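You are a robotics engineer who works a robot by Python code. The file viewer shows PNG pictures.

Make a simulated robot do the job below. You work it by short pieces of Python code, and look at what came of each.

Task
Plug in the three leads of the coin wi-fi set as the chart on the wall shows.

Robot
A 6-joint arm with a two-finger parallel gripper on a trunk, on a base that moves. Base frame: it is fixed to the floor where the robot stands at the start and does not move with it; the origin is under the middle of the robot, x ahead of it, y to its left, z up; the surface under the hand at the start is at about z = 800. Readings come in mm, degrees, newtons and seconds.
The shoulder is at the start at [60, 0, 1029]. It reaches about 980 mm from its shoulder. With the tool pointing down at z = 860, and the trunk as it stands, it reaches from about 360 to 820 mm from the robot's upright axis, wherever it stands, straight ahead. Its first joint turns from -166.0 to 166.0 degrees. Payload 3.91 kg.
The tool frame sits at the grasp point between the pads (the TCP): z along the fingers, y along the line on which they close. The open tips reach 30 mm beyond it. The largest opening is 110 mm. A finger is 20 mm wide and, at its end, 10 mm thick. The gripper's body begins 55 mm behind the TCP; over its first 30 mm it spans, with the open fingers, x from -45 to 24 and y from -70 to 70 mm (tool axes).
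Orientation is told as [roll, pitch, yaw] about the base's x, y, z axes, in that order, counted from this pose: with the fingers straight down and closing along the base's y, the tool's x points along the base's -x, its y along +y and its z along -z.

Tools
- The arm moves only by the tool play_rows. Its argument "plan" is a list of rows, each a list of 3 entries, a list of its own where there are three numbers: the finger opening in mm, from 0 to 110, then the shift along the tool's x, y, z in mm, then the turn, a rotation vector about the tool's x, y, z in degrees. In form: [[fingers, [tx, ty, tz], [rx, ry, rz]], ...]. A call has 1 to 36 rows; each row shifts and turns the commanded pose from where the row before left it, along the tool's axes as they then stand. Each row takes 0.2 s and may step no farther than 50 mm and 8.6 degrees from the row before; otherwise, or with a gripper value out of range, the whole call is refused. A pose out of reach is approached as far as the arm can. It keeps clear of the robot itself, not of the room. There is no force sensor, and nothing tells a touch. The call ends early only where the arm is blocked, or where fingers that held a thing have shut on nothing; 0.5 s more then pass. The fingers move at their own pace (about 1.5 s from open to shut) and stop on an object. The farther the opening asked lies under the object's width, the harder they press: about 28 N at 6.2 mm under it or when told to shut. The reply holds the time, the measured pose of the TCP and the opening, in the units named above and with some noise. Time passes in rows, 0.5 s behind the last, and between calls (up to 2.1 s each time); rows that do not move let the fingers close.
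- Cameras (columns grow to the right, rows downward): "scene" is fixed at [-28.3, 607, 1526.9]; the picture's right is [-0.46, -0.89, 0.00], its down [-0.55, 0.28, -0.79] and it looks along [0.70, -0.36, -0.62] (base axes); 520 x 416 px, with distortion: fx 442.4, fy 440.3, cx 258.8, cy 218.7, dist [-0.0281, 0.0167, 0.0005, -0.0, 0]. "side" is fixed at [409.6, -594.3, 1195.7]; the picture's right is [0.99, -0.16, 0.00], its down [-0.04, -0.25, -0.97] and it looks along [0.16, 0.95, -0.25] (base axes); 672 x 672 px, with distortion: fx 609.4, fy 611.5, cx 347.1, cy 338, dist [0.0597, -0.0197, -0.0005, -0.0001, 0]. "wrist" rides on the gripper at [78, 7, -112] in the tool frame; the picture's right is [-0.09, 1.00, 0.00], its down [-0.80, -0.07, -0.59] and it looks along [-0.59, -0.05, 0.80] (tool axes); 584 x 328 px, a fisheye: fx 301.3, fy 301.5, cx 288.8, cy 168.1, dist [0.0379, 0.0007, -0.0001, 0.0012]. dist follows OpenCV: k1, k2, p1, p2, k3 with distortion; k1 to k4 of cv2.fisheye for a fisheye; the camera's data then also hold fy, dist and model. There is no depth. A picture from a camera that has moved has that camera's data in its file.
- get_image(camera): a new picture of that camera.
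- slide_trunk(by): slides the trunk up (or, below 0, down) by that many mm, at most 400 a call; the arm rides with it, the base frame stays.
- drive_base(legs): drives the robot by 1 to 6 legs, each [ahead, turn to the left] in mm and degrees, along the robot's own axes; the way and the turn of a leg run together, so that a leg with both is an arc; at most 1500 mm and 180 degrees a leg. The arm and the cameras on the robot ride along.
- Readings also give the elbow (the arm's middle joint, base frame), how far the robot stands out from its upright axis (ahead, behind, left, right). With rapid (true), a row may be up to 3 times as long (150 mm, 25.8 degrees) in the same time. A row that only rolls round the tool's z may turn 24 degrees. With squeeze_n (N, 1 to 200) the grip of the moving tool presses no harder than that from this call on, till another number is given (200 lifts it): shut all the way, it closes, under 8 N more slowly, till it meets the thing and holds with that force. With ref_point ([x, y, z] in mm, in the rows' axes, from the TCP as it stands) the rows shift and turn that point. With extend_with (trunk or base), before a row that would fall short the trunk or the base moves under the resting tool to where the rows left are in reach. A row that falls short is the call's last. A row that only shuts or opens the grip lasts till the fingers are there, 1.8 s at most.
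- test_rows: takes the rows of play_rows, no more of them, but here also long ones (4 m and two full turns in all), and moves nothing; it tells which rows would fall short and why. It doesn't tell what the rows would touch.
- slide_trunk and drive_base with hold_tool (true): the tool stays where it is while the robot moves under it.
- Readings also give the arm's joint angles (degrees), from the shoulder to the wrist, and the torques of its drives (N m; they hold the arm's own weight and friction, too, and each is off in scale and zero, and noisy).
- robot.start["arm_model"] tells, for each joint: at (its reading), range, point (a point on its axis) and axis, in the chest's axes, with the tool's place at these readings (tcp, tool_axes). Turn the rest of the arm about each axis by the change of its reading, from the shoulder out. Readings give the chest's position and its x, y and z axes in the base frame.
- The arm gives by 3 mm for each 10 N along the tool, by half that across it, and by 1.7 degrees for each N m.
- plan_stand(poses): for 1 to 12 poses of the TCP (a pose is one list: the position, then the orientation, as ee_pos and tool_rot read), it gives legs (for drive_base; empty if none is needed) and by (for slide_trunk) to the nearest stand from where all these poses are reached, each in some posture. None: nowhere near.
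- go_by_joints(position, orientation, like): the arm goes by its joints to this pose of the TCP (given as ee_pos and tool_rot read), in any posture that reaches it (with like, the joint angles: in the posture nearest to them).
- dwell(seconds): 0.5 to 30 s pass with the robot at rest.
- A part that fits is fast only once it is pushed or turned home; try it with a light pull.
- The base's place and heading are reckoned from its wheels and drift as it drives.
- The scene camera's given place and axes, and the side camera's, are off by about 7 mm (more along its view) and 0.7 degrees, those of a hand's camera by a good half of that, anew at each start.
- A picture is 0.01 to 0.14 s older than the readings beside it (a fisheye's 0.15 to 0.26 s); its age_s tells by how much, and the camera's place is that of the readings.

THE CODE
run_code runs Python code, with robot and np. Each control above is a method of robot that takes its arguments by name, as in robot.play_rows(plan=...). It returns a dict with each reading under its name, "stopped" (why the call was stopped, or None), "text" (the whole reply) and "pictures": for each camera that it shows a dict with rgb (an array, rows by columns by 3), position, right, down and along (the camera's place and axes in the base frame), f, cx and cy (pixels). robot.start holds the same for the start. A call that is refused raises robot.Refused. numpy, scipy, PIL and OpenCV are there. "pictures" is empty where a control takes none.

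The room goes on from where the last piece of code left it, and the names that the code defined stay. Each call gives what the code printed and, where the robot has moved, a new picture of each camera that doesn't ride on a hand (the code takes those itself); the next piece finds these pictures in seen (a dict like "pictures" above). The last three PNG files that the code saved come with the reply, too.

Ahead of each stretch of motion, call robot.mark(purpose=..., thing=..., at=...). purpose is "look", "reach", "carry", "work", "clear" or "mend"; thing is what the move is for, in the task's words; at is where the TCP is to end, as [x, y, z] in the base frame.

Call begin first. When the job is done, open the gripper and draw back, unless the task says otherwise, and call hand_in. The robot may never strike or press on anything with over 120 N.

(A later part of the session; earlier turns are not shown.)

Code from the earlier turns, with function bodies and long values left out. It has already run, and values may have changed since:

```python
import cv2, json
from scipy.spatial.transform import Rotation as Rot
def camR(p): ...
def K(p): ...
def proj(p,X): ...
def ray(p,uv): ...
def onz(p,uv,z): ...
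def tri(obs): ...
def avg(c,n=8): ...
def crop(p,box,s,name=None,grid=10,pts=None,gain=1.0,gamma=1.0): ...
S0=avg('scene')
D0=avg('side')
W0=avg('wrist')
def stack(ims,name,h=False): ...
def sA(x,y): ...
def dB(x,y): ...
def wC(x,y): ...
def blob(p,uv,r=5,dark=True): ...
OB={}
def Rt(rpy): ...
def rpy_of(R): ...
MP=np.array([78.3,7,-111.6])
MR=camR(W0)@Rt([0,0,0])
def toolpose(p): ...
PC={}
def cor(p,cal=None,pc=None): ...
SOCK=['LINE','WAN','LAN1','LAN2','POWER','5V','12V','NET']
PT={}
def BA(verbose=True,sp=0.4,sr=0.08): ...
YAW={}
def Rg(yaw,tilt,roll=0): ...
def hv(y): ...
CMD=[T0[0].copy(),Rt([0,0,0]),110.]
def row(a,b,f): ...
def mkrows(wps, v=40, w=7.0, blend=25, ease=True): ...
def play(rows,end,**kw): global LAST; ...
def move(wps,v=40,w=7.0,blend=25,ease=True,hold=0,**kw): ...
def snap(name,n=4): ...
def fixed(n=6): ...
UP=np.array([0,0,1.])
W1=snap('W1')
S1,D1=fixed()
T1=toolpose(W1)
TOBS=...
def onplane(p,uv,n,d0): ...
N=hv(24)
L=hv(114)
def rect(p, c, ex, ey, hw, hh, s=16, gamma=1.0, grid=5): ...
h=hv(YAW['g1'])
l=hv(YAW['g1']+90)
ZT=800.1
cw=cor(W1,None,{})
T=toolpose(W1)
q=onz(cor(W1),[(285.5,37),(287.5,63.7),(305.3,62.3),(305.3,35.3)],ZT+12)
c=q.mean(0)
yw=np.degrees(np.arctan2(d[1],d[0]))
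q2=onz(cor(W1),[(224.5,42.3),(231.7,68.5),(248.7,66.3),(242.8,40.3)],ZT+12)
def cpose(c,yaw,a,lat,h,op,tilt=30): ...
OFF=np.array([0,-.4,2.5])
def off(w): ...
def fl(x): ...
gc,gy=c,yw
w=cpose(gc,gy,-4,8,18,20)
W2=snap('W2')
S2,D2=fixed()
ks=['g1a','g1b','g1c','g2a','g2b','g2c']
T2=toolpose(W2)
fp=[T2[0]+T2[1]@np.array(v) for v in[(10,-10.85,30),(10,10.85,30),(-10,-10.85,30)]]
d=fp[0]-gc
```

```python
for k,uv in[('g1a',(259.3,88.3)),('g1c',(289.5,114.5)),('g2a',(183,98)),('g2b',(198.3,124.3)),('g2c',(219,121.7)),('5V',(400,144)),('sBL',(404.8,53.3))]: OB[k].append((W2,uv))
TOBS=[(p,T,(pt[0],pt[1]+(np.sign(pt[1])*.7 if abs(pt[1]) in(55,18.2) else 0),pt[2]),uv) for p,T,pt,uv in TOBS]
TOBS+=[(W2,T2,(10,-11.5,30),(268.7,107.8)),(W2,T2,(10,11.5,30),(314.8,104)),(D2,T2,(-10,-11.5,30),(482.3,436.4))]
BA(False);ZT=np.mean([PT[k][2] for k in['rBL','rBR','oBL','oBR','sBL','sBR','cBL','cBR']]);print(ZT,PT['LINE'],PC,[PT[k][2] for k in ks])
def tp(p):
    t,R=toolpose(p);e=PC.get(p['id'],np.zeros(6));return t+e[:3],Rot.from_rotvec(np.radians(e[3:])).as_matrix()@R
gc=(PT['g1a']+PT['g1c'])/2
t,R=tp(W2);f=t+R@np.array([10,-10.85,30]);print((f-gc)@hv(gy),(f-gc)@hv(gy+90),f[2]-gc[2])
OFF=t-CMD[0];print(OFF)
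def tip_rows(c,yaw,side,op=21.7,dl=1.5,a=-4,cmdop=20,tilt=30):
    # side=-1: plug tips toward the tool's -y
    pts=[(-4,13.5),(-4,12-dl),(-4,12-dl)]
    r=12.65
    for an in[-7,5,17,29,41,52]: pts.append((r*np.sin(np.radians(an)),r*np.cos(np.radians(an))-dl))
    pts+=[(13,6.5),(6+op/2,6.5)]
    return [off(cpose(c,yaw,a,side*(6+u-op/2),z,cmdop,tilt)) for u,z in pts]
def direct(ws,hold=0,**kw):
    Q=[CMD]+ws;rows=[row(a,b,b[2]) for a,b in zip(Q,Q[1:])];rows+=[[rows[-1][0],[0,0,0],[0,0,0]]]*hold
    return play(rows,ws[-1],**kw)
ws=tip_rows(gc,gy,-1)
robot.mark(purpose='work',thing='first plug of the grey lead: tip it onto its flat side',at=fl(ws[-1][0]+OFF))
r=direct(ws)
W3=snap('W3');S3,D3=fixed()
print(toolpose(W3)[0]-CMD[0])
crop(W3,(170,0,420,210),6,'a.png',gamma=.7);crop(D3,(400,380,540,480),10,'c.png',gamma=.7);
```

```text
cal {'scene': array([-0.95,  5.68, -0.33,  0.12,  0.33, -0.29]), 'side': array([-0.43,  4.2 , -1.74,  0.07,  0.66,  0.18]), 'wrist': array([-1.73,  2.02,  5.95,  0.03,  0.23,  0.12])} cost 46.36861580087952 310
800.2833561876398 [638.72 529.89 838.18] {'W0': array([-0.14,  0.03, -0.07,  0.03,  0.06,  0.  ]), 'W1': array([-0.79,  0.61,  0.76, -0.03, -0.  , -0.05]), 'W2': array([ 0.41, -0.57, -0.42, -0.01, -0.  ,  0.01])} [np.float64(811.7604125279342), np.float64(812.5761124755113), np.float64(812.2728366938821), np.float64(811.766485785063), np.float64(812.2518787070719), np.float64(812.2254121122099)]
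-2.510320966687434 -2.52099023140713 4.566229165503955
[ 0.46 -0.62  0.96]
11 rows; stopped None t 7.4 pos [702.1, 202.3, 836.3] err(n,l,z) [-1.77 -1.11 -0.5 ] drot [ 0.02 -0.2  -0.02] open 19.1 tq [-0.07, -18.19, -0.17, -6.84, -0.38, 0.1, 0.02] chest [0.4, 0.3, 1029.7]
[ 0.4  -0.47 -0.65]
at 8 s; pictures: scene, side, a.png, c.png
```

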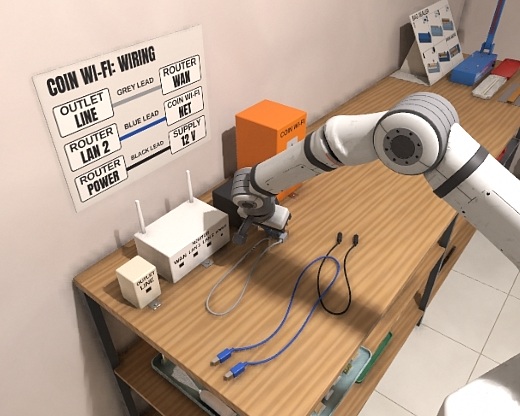

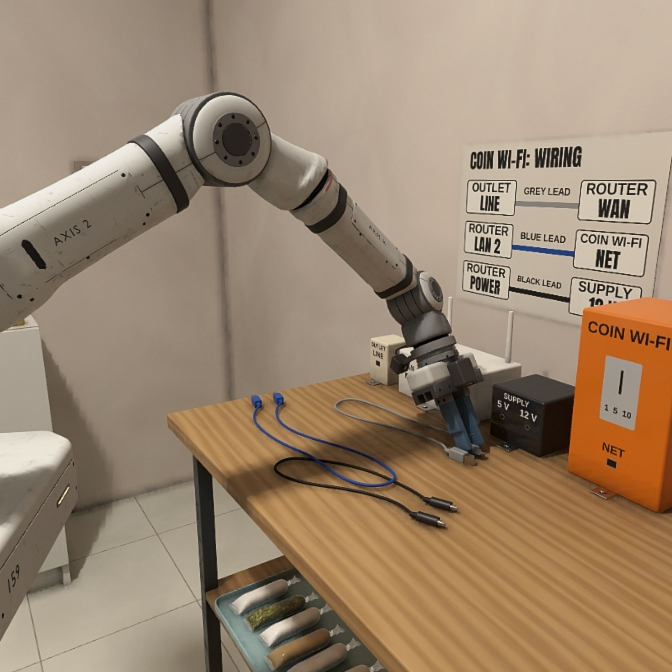

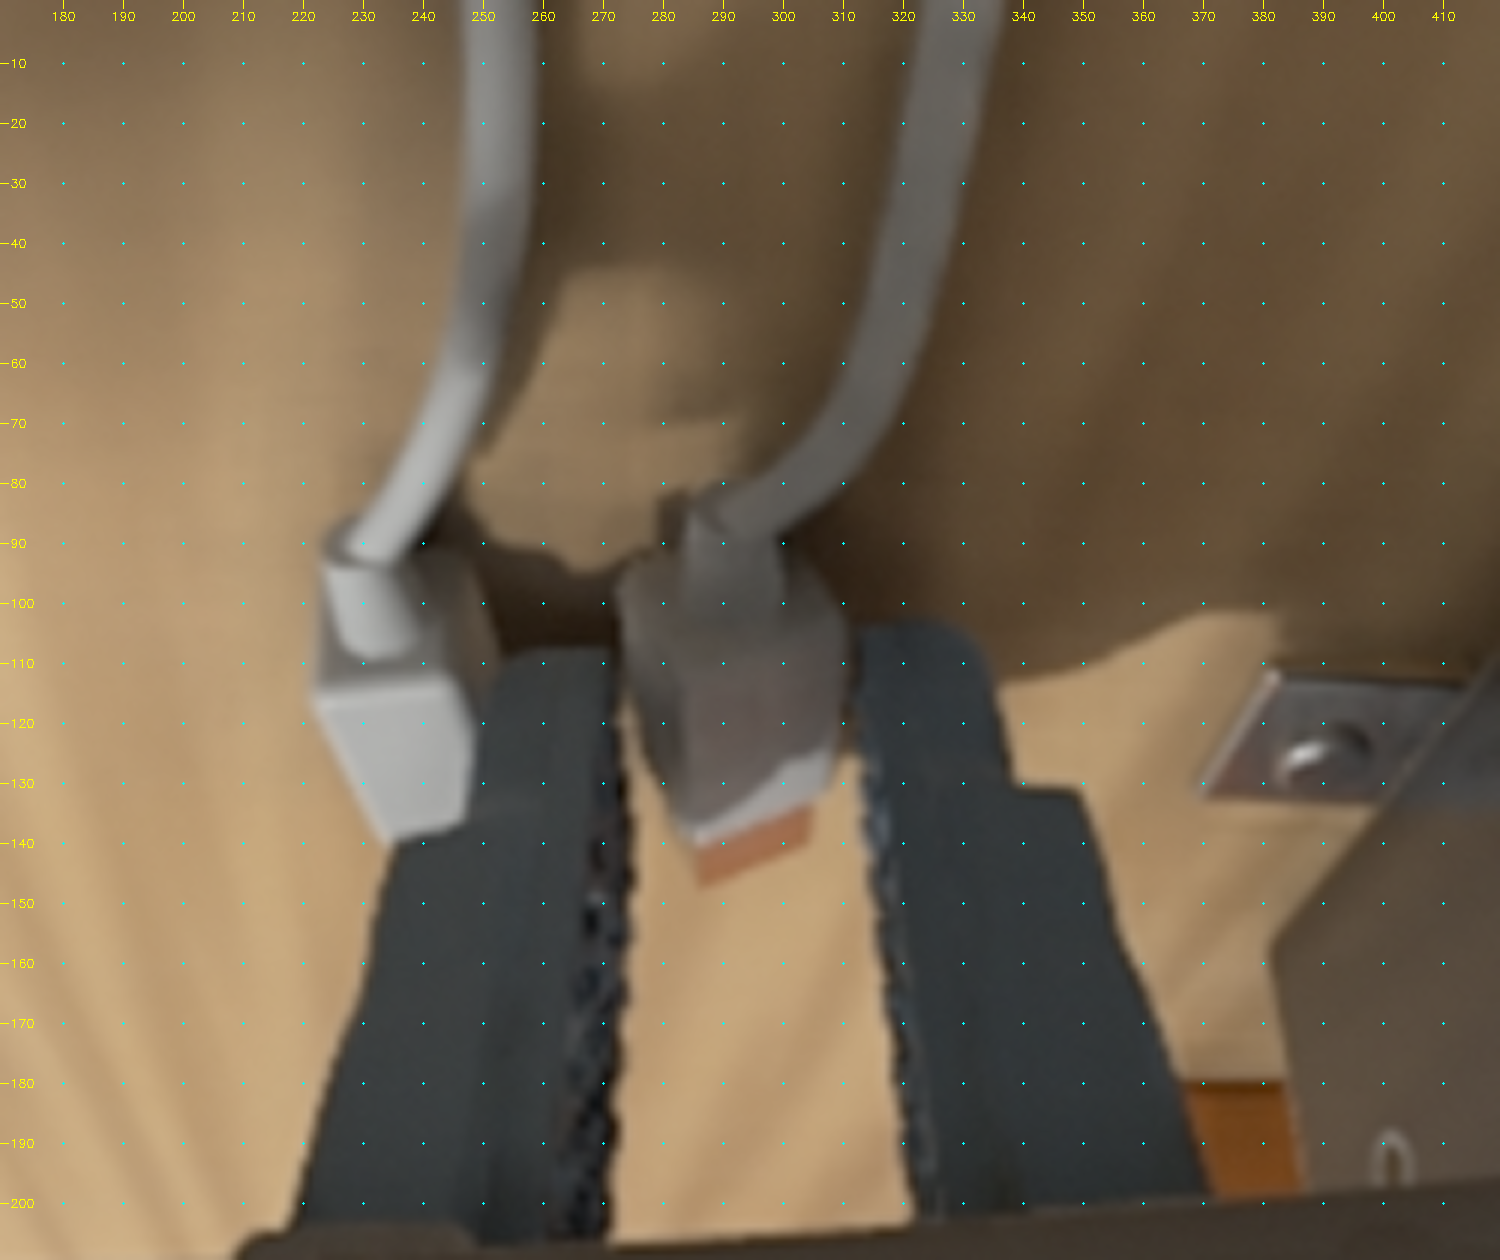

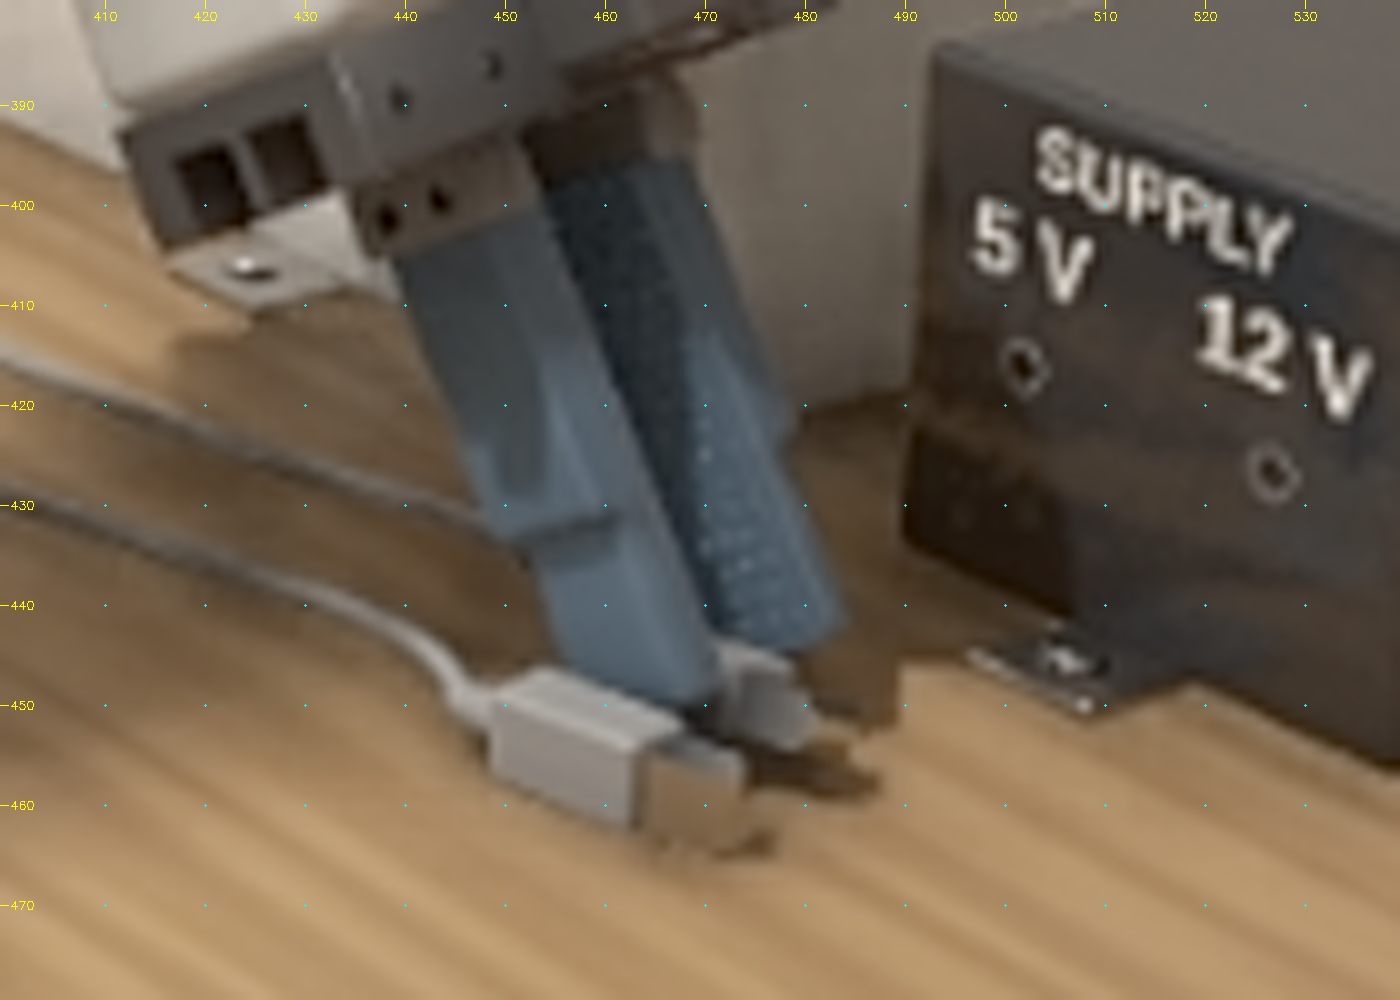

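```python
W4=snap('W4');S4,D4=fixed()
print(toolpose(W4)[0]-CMD[0],W4['age_s'])
crop(W4,(230,40,360,170),10,'a.png',gamma=.7,grid=5);crop(D4,(430,410,510,475),16,'c.png',gamma=.7,grid=5);
```

```text
[ 0.4  -0.47 -0.63] 0.223
at 8 s; pictures: a.png, c.png
```

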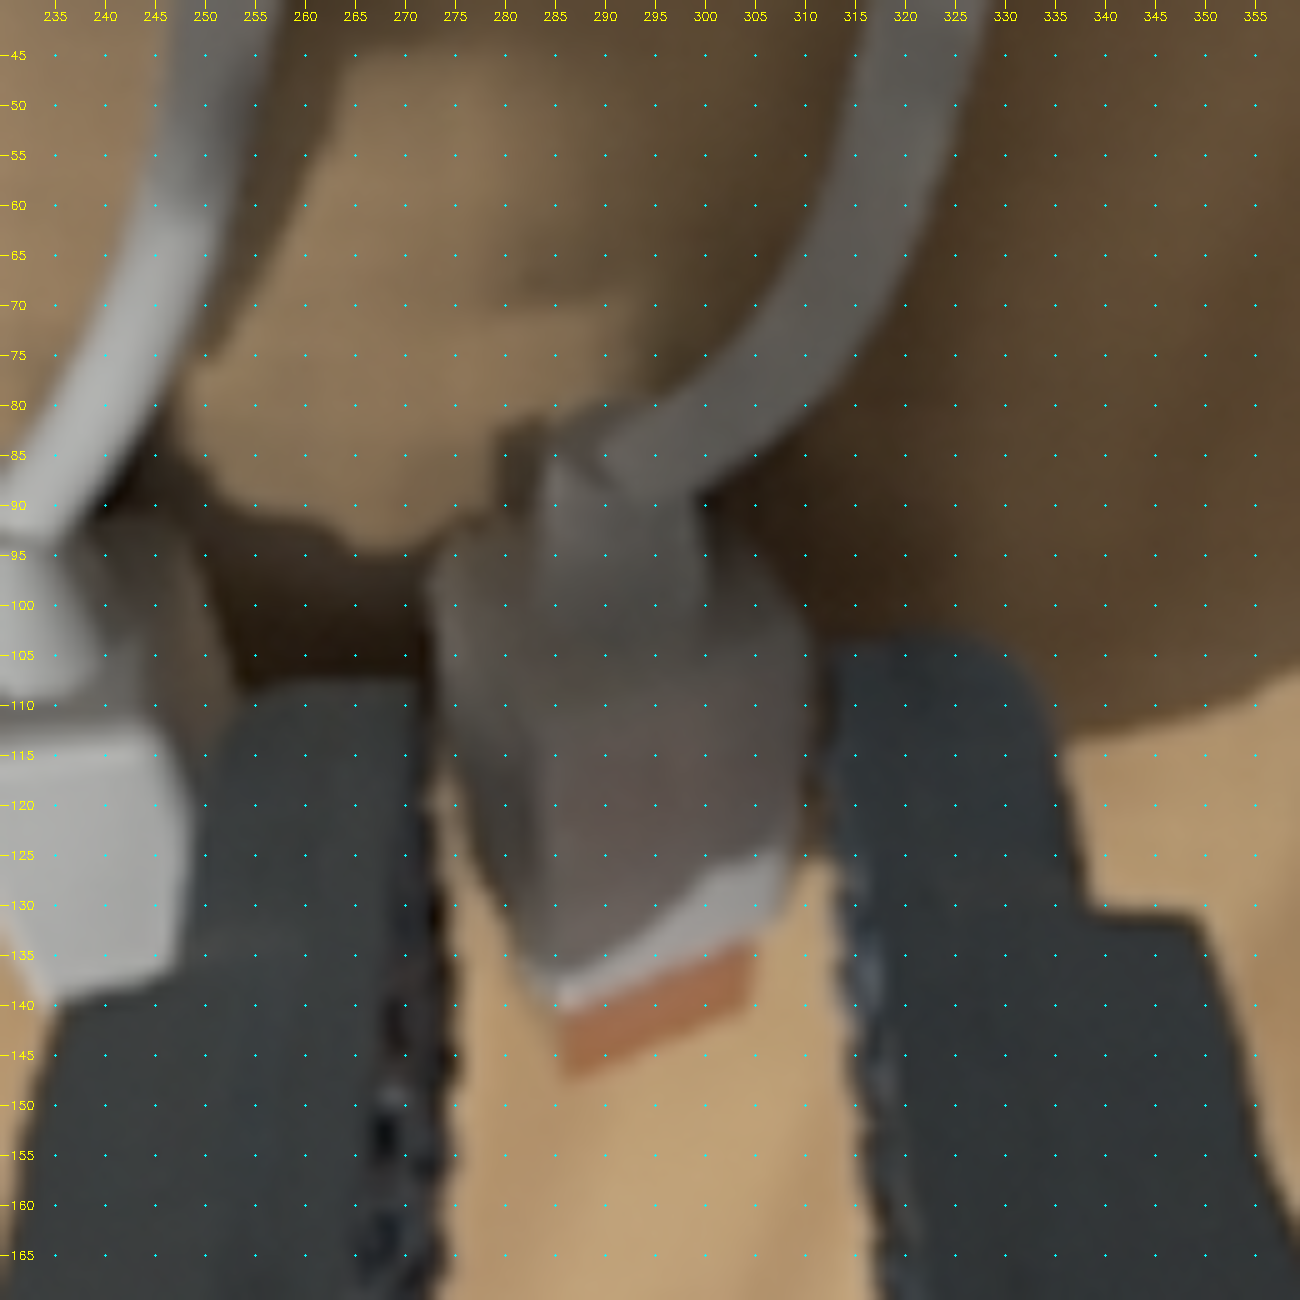

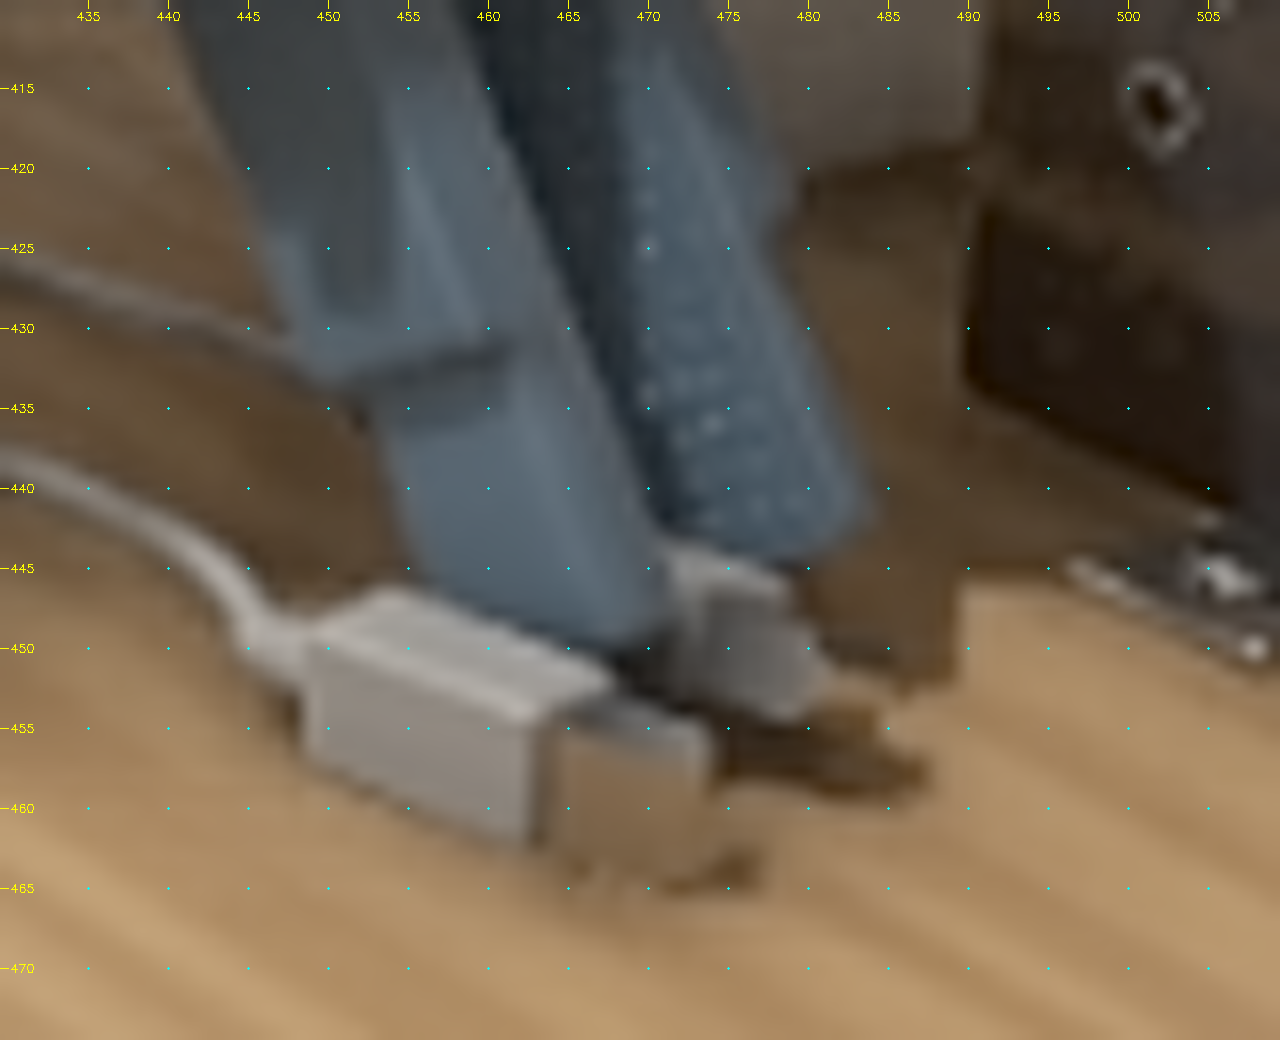

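```python
robot.mark(purpose='reach',thing='first plug of the grey lead',at=fl(CMD[0]))
r=direct([(CMD[0],CMD[1],0)],hold=3)
W5=snap('W5');S5,D5=fixed()
print(toolpose(W5)[0]-CMD[0])
stack([crop(W5,(250,50,340,170),9,gamma=.7,grid=5),crop(D5,(440,415,500,475),16,gamma=.7,grid=5)],'a.png',True);
```

```text
4 rows; stopped None t 8.9 pos [702.6, 202.4, 836.0] err(n,l,z) [-1.27 -1.22 -0.8 ] drot [ 0.1  -0.14 -0.02] open 14.1 tq [-0.55, -18.11, 0.22, -6.89, -0.48, 0.06, 0.03] chest [0.3, 0.2, 1029.7]
[ 0.1  -1.92 -1.72]
at 9 s; pictures: scene, side, a.png
```

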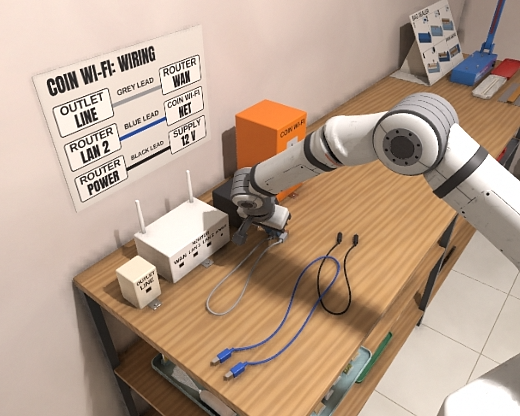

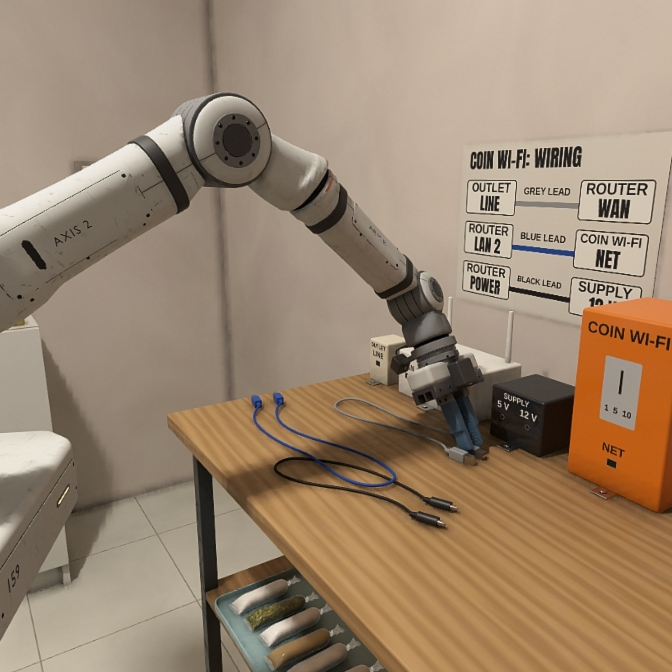

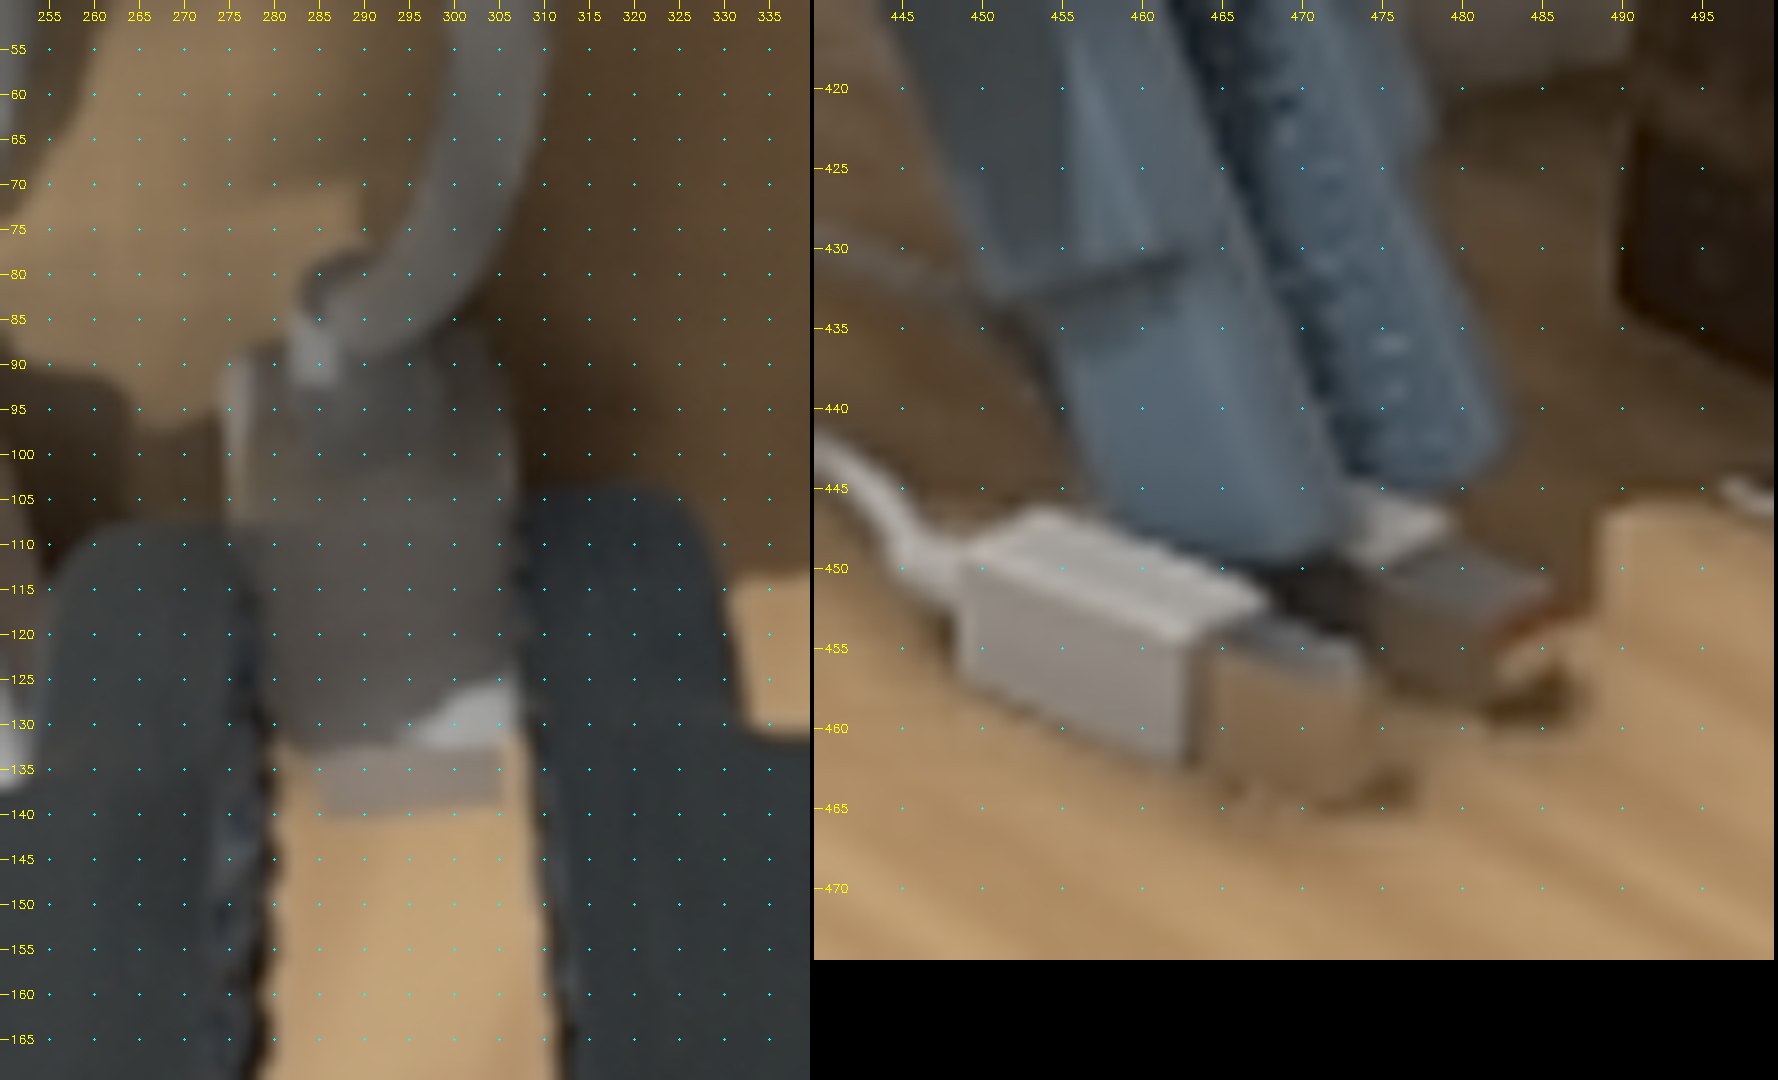

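```python
Tm=(CMD[0]+np.array([0,-1.2,-1.1]),CMD[1])
def wcam(T):
    # calibrated wrist camera for a tool pose T
    p={k:W0[k] for k in('f','fy','cx','cy','dist','model')};p['cam']='wrist'
    p['position']=T[0]+T[1]@MP;p['right'],p['down'],p['along']=MR@T[1].T
    return cor(p)
Rp=Rg(0,30)  # tool -> plug-level axes (fwd,left,up)
for nm,w,d in[('bodyR',(280.5,133.7),(474.5,450)),('bodyL',(307.5,131.5),(479.5,447.2)),('noseR',(286,140.5),(481.5,453.5)),('noseL',(305.3,138.8),(485.7,451))]:
    X,e=tri([(wcam(Tm),w),(cor(D5),d)]);print(nm,X,Rp@Tm[1].T@(X-Tm[0]),e)
print('corner',Rp@np.array([10,0,30]),Rp@np.array([-10,0,30]))
NOSE=np.array([39,0,-29.])
def ipose(sock,gap,dl=0,dz=0,op=0,tilt=30,yaw=24,roll=0):
    R=Rg(yaw,tilt,roll);return (PT[sock]-N*gap+L*dl+UP*dz-R@(Rp.T@NOSE),R,op)
w=ipose('LINE',30)
robot.mark(purpose='carry',thing='first plug of the grey lead, to the outlet LINE socket',at=fl(ipose('LINE',-13)[0]))
p0=CMD[0].copy()
r=move([(p0+UP*65-N*8+L*10,Rg(gy+8,30),0),(w[0]+UP*35-N*35-L*60,Rg(18,30),0),w],v=32,blend=50,hold=1)
W6=snap('W6');S6,D6=fixed()
print(toolpose(W6)[0]-CMD[0])
crop(W6,(0,0,584,328),3,'a.png',grid=20);crop(D6,(310,320,420,400),14,'c.png',gamma=.7,grid=5);
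```

```text
bodyR [710.89 178.9  810.71] [ 24.05  -7.24 -24.99] [array([0.6, 0.6]), array([-0.3,  0.2])]
bodyL [722.15 187.78 810.65] [ 23.1    7.07 -25.06] [array([-0.1, -0.1]), array([ 0., -0.])]
noseR [718.7  170.8  808.78] [ 35.15  -5.38 -26.92] [array([0.2, 0.2]), array([-0.1,  0.1])]
noseL [727.58 177.6  808.9 ] [ 34.57   5.79 -26.8 ] [array([0.2, 0.2]), array([-0.1,  0.1])]
corner [  6.34   0.   -30.98] [ 23.66   0.   -20.98]
17 rows; stopped None t 12.7 pos [574.1, 502.9, 867.3] err(n,l,z) [-1.02  1.63  0.12] drot [-0.08 -0.04 -0.15] open 14.1 tq [-0.17, -17.75, -0.16, -6.9, -0.31, -0.47, 0.05] chest [0.2, 0.3, 1029.7]
[-0.13  1.53 -1.28]
at 13 s; pictures: scene, side, a.png, c.png
```

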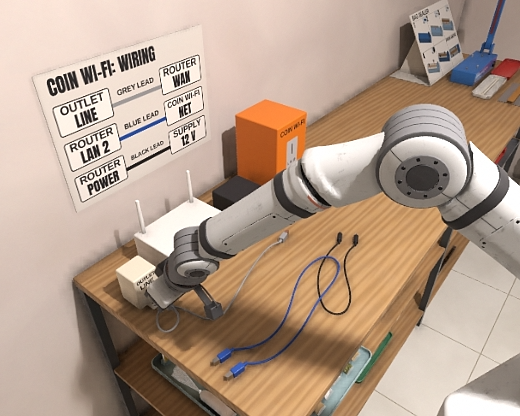

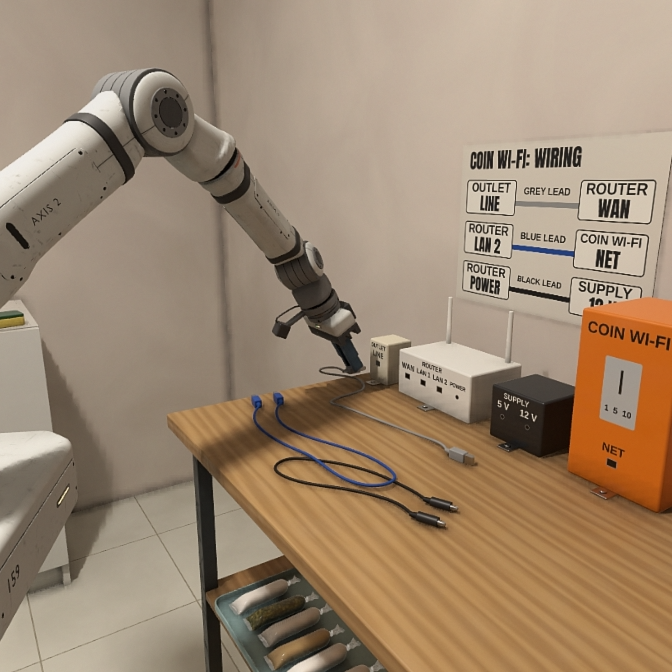

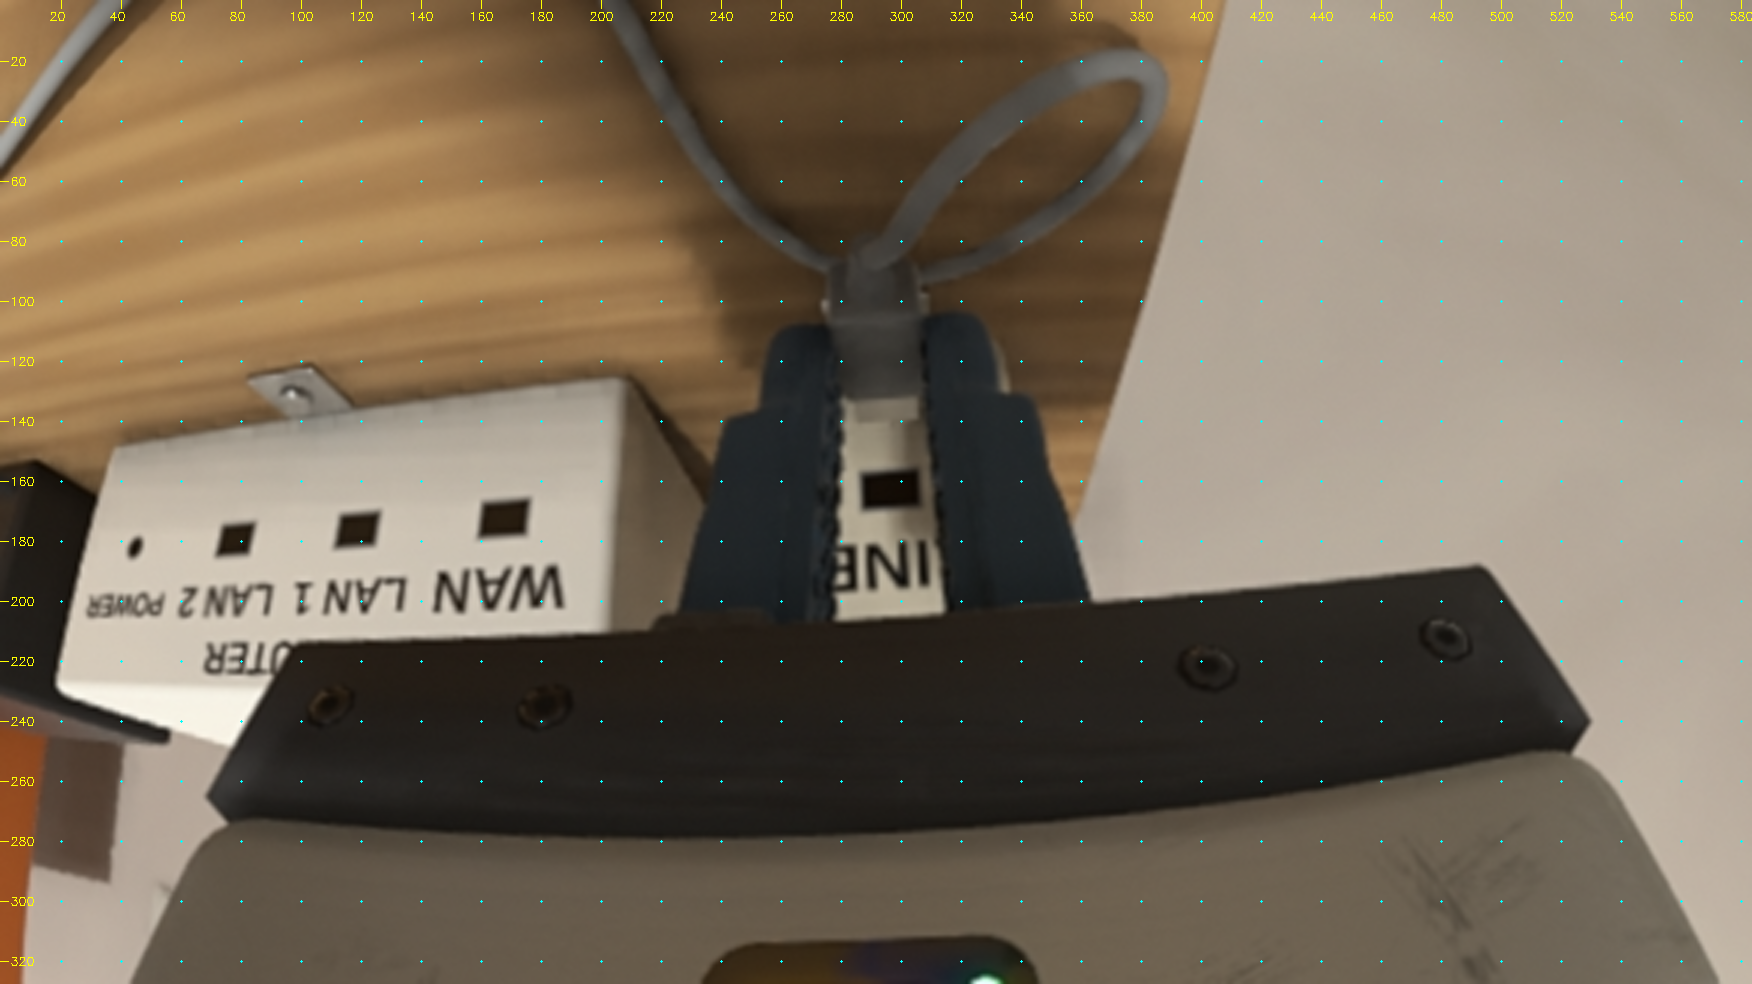

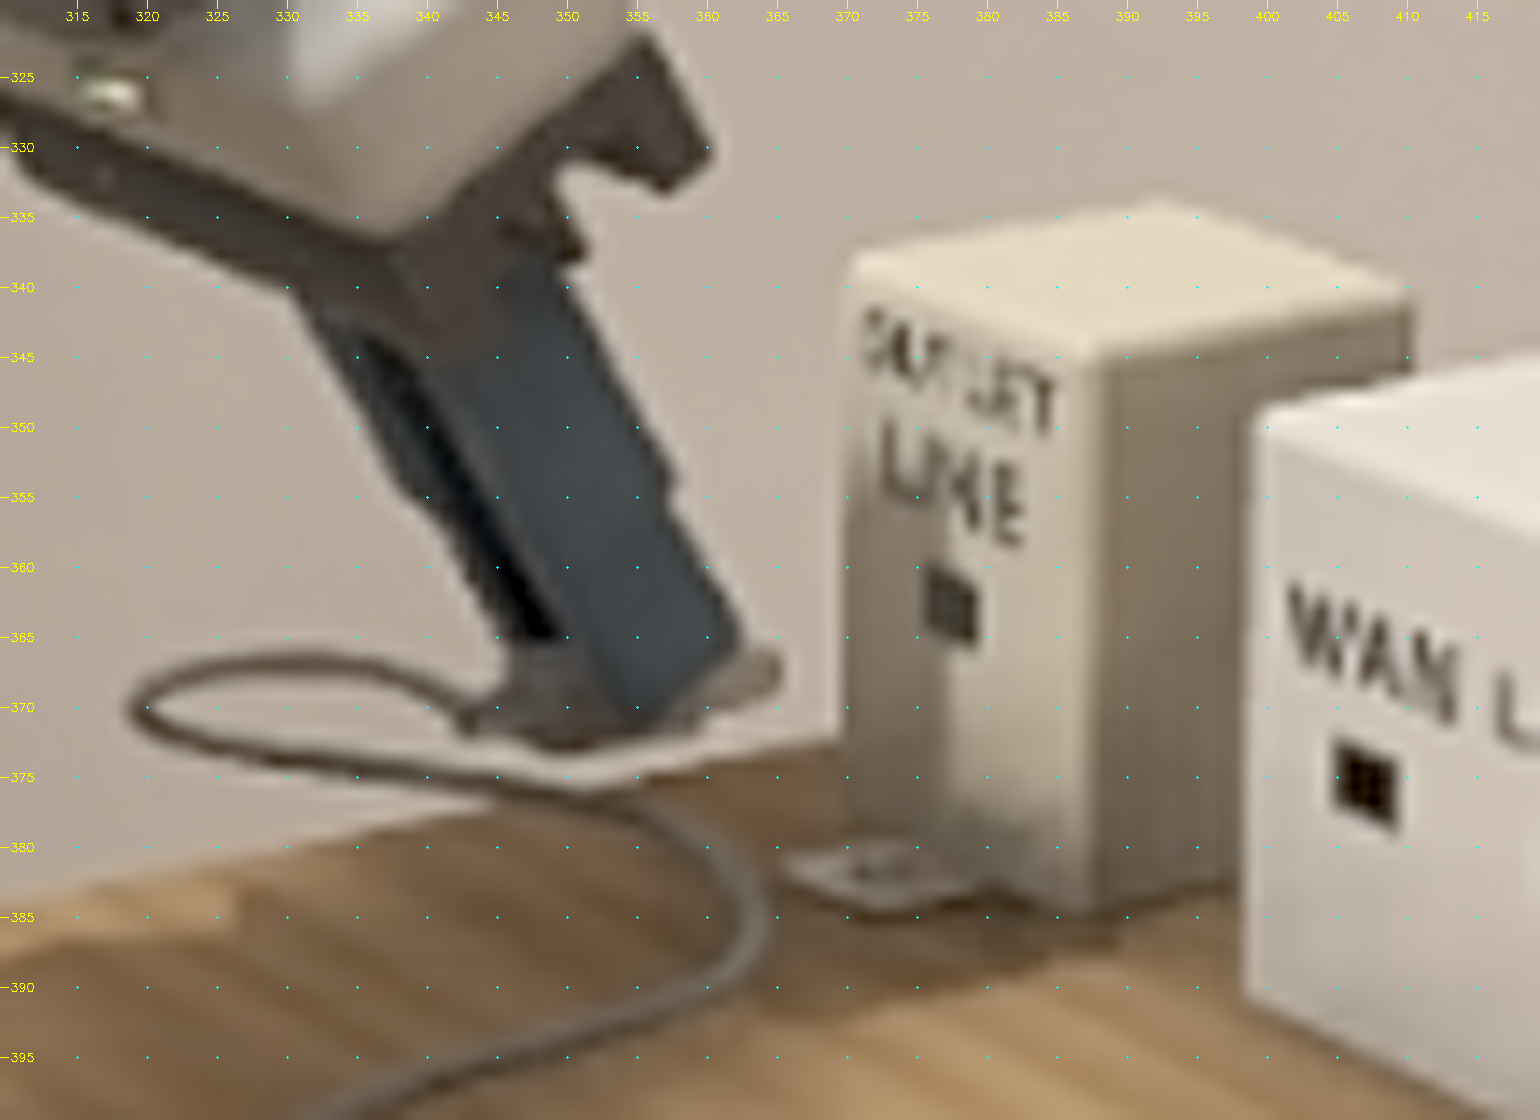

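```python
W6=snap('W6',6);S6,D6=fixed()
for k,uv,rr in[('LINE',(296,162.5),12),('WAN',(167.5,172),12),('LAN1',(119,176),10),('LAN2',(78,179.5),9),('POWER',(44.5,182),6)]:
    b=blob(W6,uv,rr);print(k,b,proj(cor(W6),PT[k])[0]);OB[k].append((W6,b))
BA(False,sp=.7,sr=.1);print(PC)
for k in SOCK: print(k,PT[k],PT[k]@N,PT[k]@L)
ZT=np.mean([PT[k][2] for k in['rBL','rBR','oBL','oBR','sBL','sBR','cBL','cBR']]);print(ZT)
def box(c,hw,hh): return [c+L*a*hw+UP*b*hh for a,b in[(-1,-1),(1,-1),(1,1),(-1,1)]]
T6=tp(W6)
NOSE=np.array([35.5,0,-30.9])
def inhand(T,v): return T[0]+T[1]@(Rp.T@np.array(v,float))
def plugpts(T): return [inhand(T,NOSE+[0,a*5.8,b*4]) for a in(-1,1) for b in(-1,1)]+[inhand(T,NOSE+[x,a*7,b*6]) for a in(-1,1) for b in(-1,1) for x in(-12,-38)]
pts=box(PT['LINE'],6.65,4.8)+plugpts(T6)
d=inhand(T6,NOSE)-PT['LINE'];print('nose-sock',d@N,d@L,d[2])
stack([crop(W6,(265,80,325,180),11,gamma=.7,grid=5,pts=proj(cor(W6),pts)),crop(D6,(335,345,390,385),22,gamma=.7,grid=5,pts=proj(cor(D6),pts))],'a.png',True)
stack([rect(W6,PT[k],-L,UP,12,12) for k in['LINE','WAN','LAN2','POWER']],'b.png',True);
```

```text
LINE [298.38 162.24] [296.38 162.84]
WAN [167.61 172.35] [167.33 172.42]
LAN1 [118.71 176.16] [118.72 176.2 ]
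LAN2 [ 78.1  179.37] [ 78.65 179.44]
POWER [ 44.63 182.07] [ 44.75 182.06]
cal {'scene': array([-1.47,  6.42, -1.2 ,  0.1 ,  0.31, -0.25]), 'side': array([ 0.46,  4.54, -2.32,  0.04,  0.74,  0.2 ]), 'wrist': array([-1.93,  1.96,  6.12,  0.04,  0.17,  0.11])} cost 43.509230892917856 326
{'W0': array([-0.44, -0.15, -0.05,  0.02,  0.07,  0.03]), 'W1': array([-1.26,  1.05,  1.  , -0.04, -0.  , -0.06]), 'W2': array([ 0.33, -0.47, -0.5 , -0.01,  0.  ,  0.01]), 'W6': array([ 0.7 , -0.17, -0.16,  0.02,  0.01, -0.  ])}
LINE [638.01 530.6  838.14] 798.6709656888198 225.22723517338918
WAN [676.66 443.92 838.38] 798.7174481083233 130.318358354923
LAN1 [694.86 403.85 838.31] 799.048743502653 86.31173489017038
LAN2 [712.97 363.84 838.26] 799.3188778006589 42.389934959750185
POWER [731.1  323.57 838.25] 799.5004840595732 -1.7729167650743485
5V [772.23 232.3  838.36] 799.9541182144307 -101.88116763882185
12V [792.05 188.21 838.27] 800.129617058459 -150.2154053137486
NET [847.85  63.8  838.29] 800.5008679131275 -286.57043181929333
800.324236346499
nose-sock -32.11171045164833 0.01760521966136954 -3.3485303923233687
at 13 s; pictures: a.png, b.png
```

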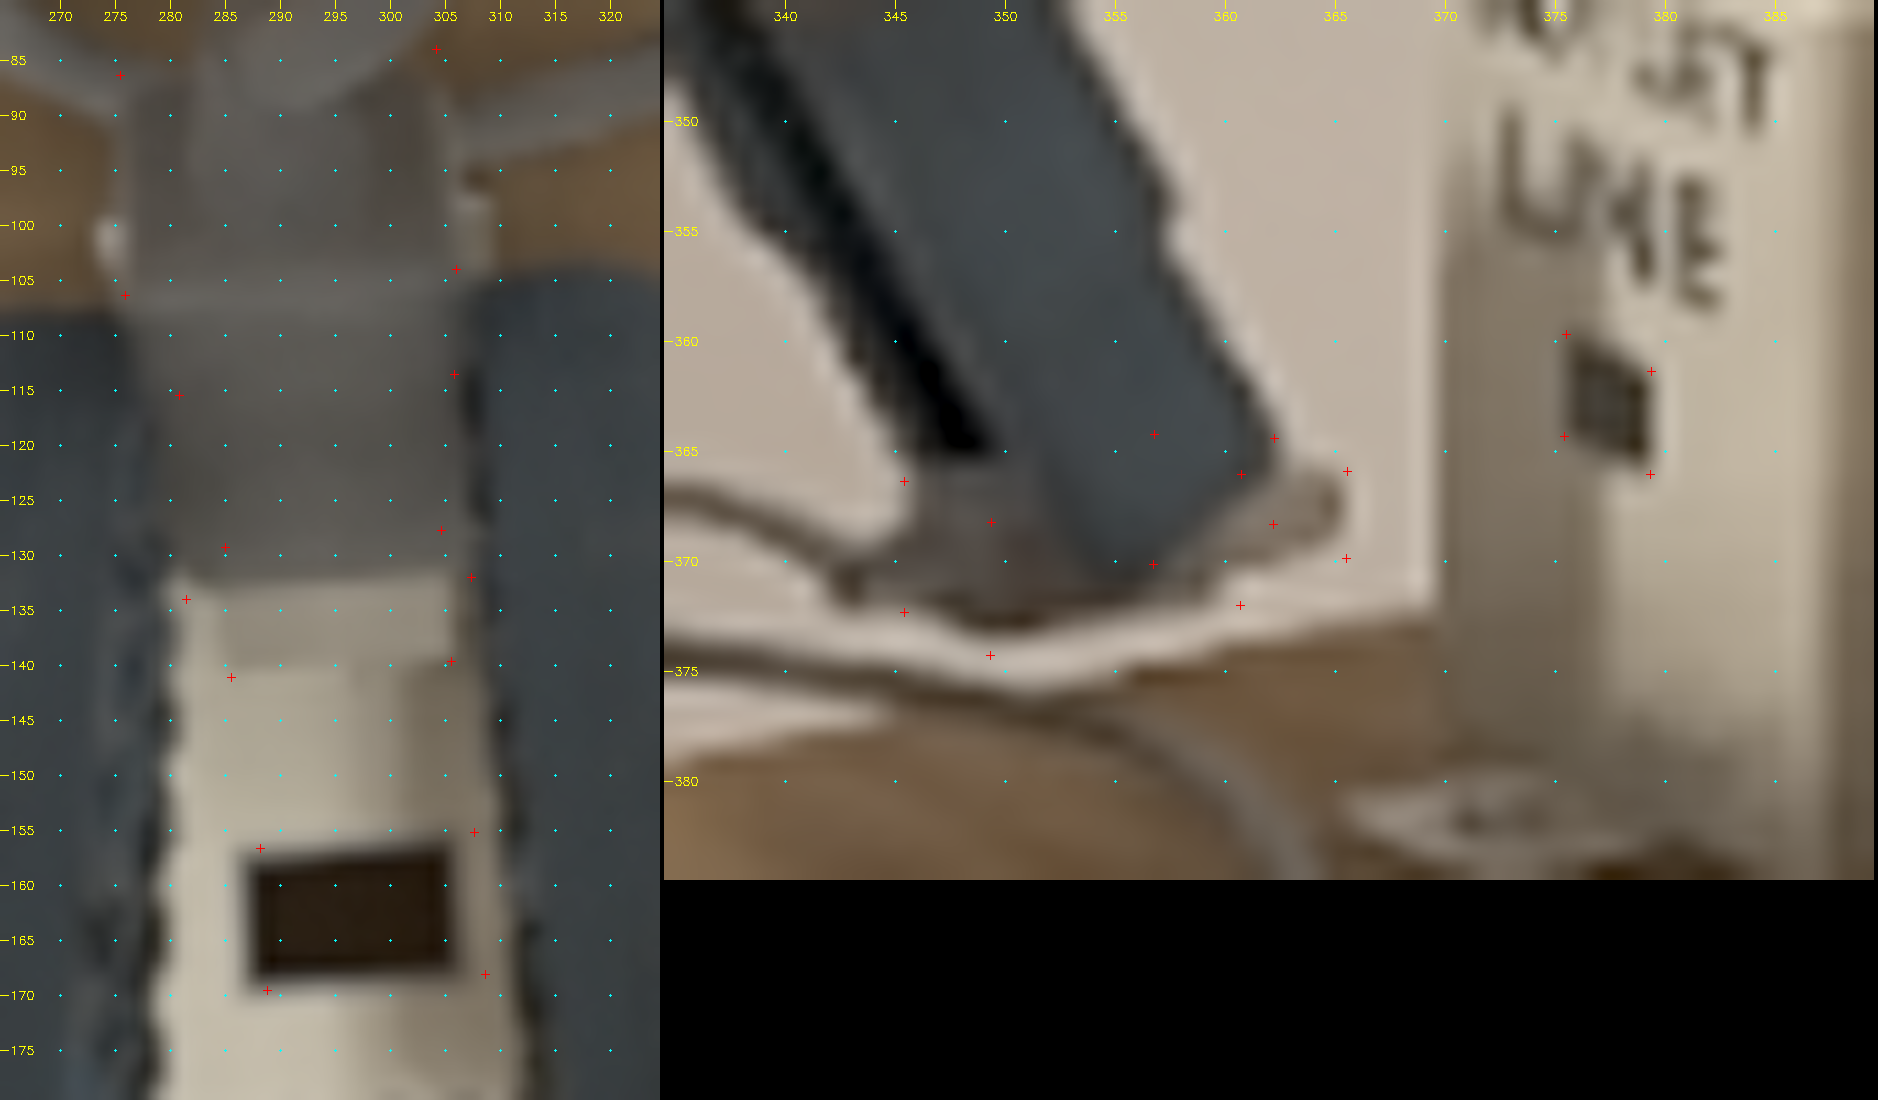

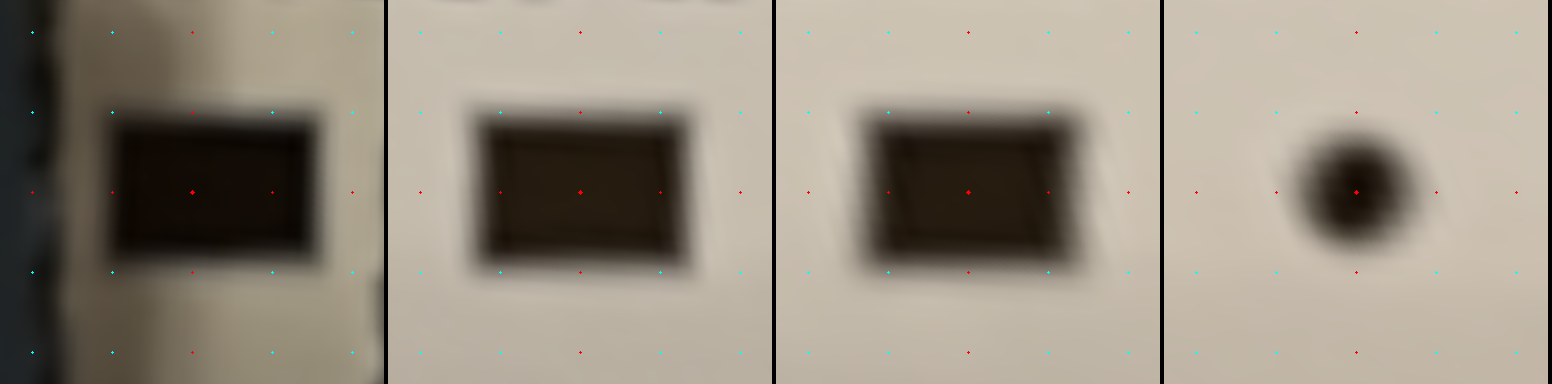

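```python
OB['LINE'][-1]=(W6,np.array([296.3,162.6]))
BA(False,sp=.7,sr=.1)
T6=tp(W6);d=inhand(T6,NOSE)-PT['LINE'];print('nose-sock',d@N,d@L,d[2])
def rel(n=0,l=0,z=0,op=None): return (CMD[0]+N*n+L*l+UP*z,CMD[1],CMD[2] if op is None else op)
r=move([rel(-d@N-3,-d@L,-d[2]-.6)],v=12,hold=2)
W7=snap('W7');S7,D7=fixed()
T7=toolpose(W7);d=inhand(T7,NOSE)-PT['LINE'];print('nose-sock',d@N,d@L,d[2])
pts=box(PT['LINE'],6.65,4.8)+plugpts(T7)
stack([crop(W7,(270,115,320,165),18,gamma=.7,grid=5,pts=proj(cor(W7),pts)),crop(D7,(350,345,395,385),22,gamma=.7,grid=5,pts=proj(cor(D7),pts))],'a.png',True);
```

```text
cal {'scene': array([-1.43,  5.73, -0.44,  0.12,  0.3 , -0.29]), 'side': array([-0.51,  4.22, -1.77,  0.06,  0.65,  0.17]), 'wrist': array([-1.77,  1.99,  6.02,  0.03,  0.23,  0.1 ])} cost 41.66248342504851 326
nose-sock -32.937672305805016 1.415347758264672 -3.116905721287708
7 rows; stopped None t 14.1 pos [603.6, 511.7, 871.0] err(n,l,z) [-0.42 -0.92  1.3 ] drot [-0.  -0.  -0.2] open 14.1 tq [-0.88, -18.51, 0.07, -7.07, -0.26, -0.44, 0.05] chest [0.2, 0.3, 1029.7]
nose-sock -2.4568336818594796 -3.007597157187856 -0.31945626002743666
at 14 s; pictures: scene, side, a.png
```

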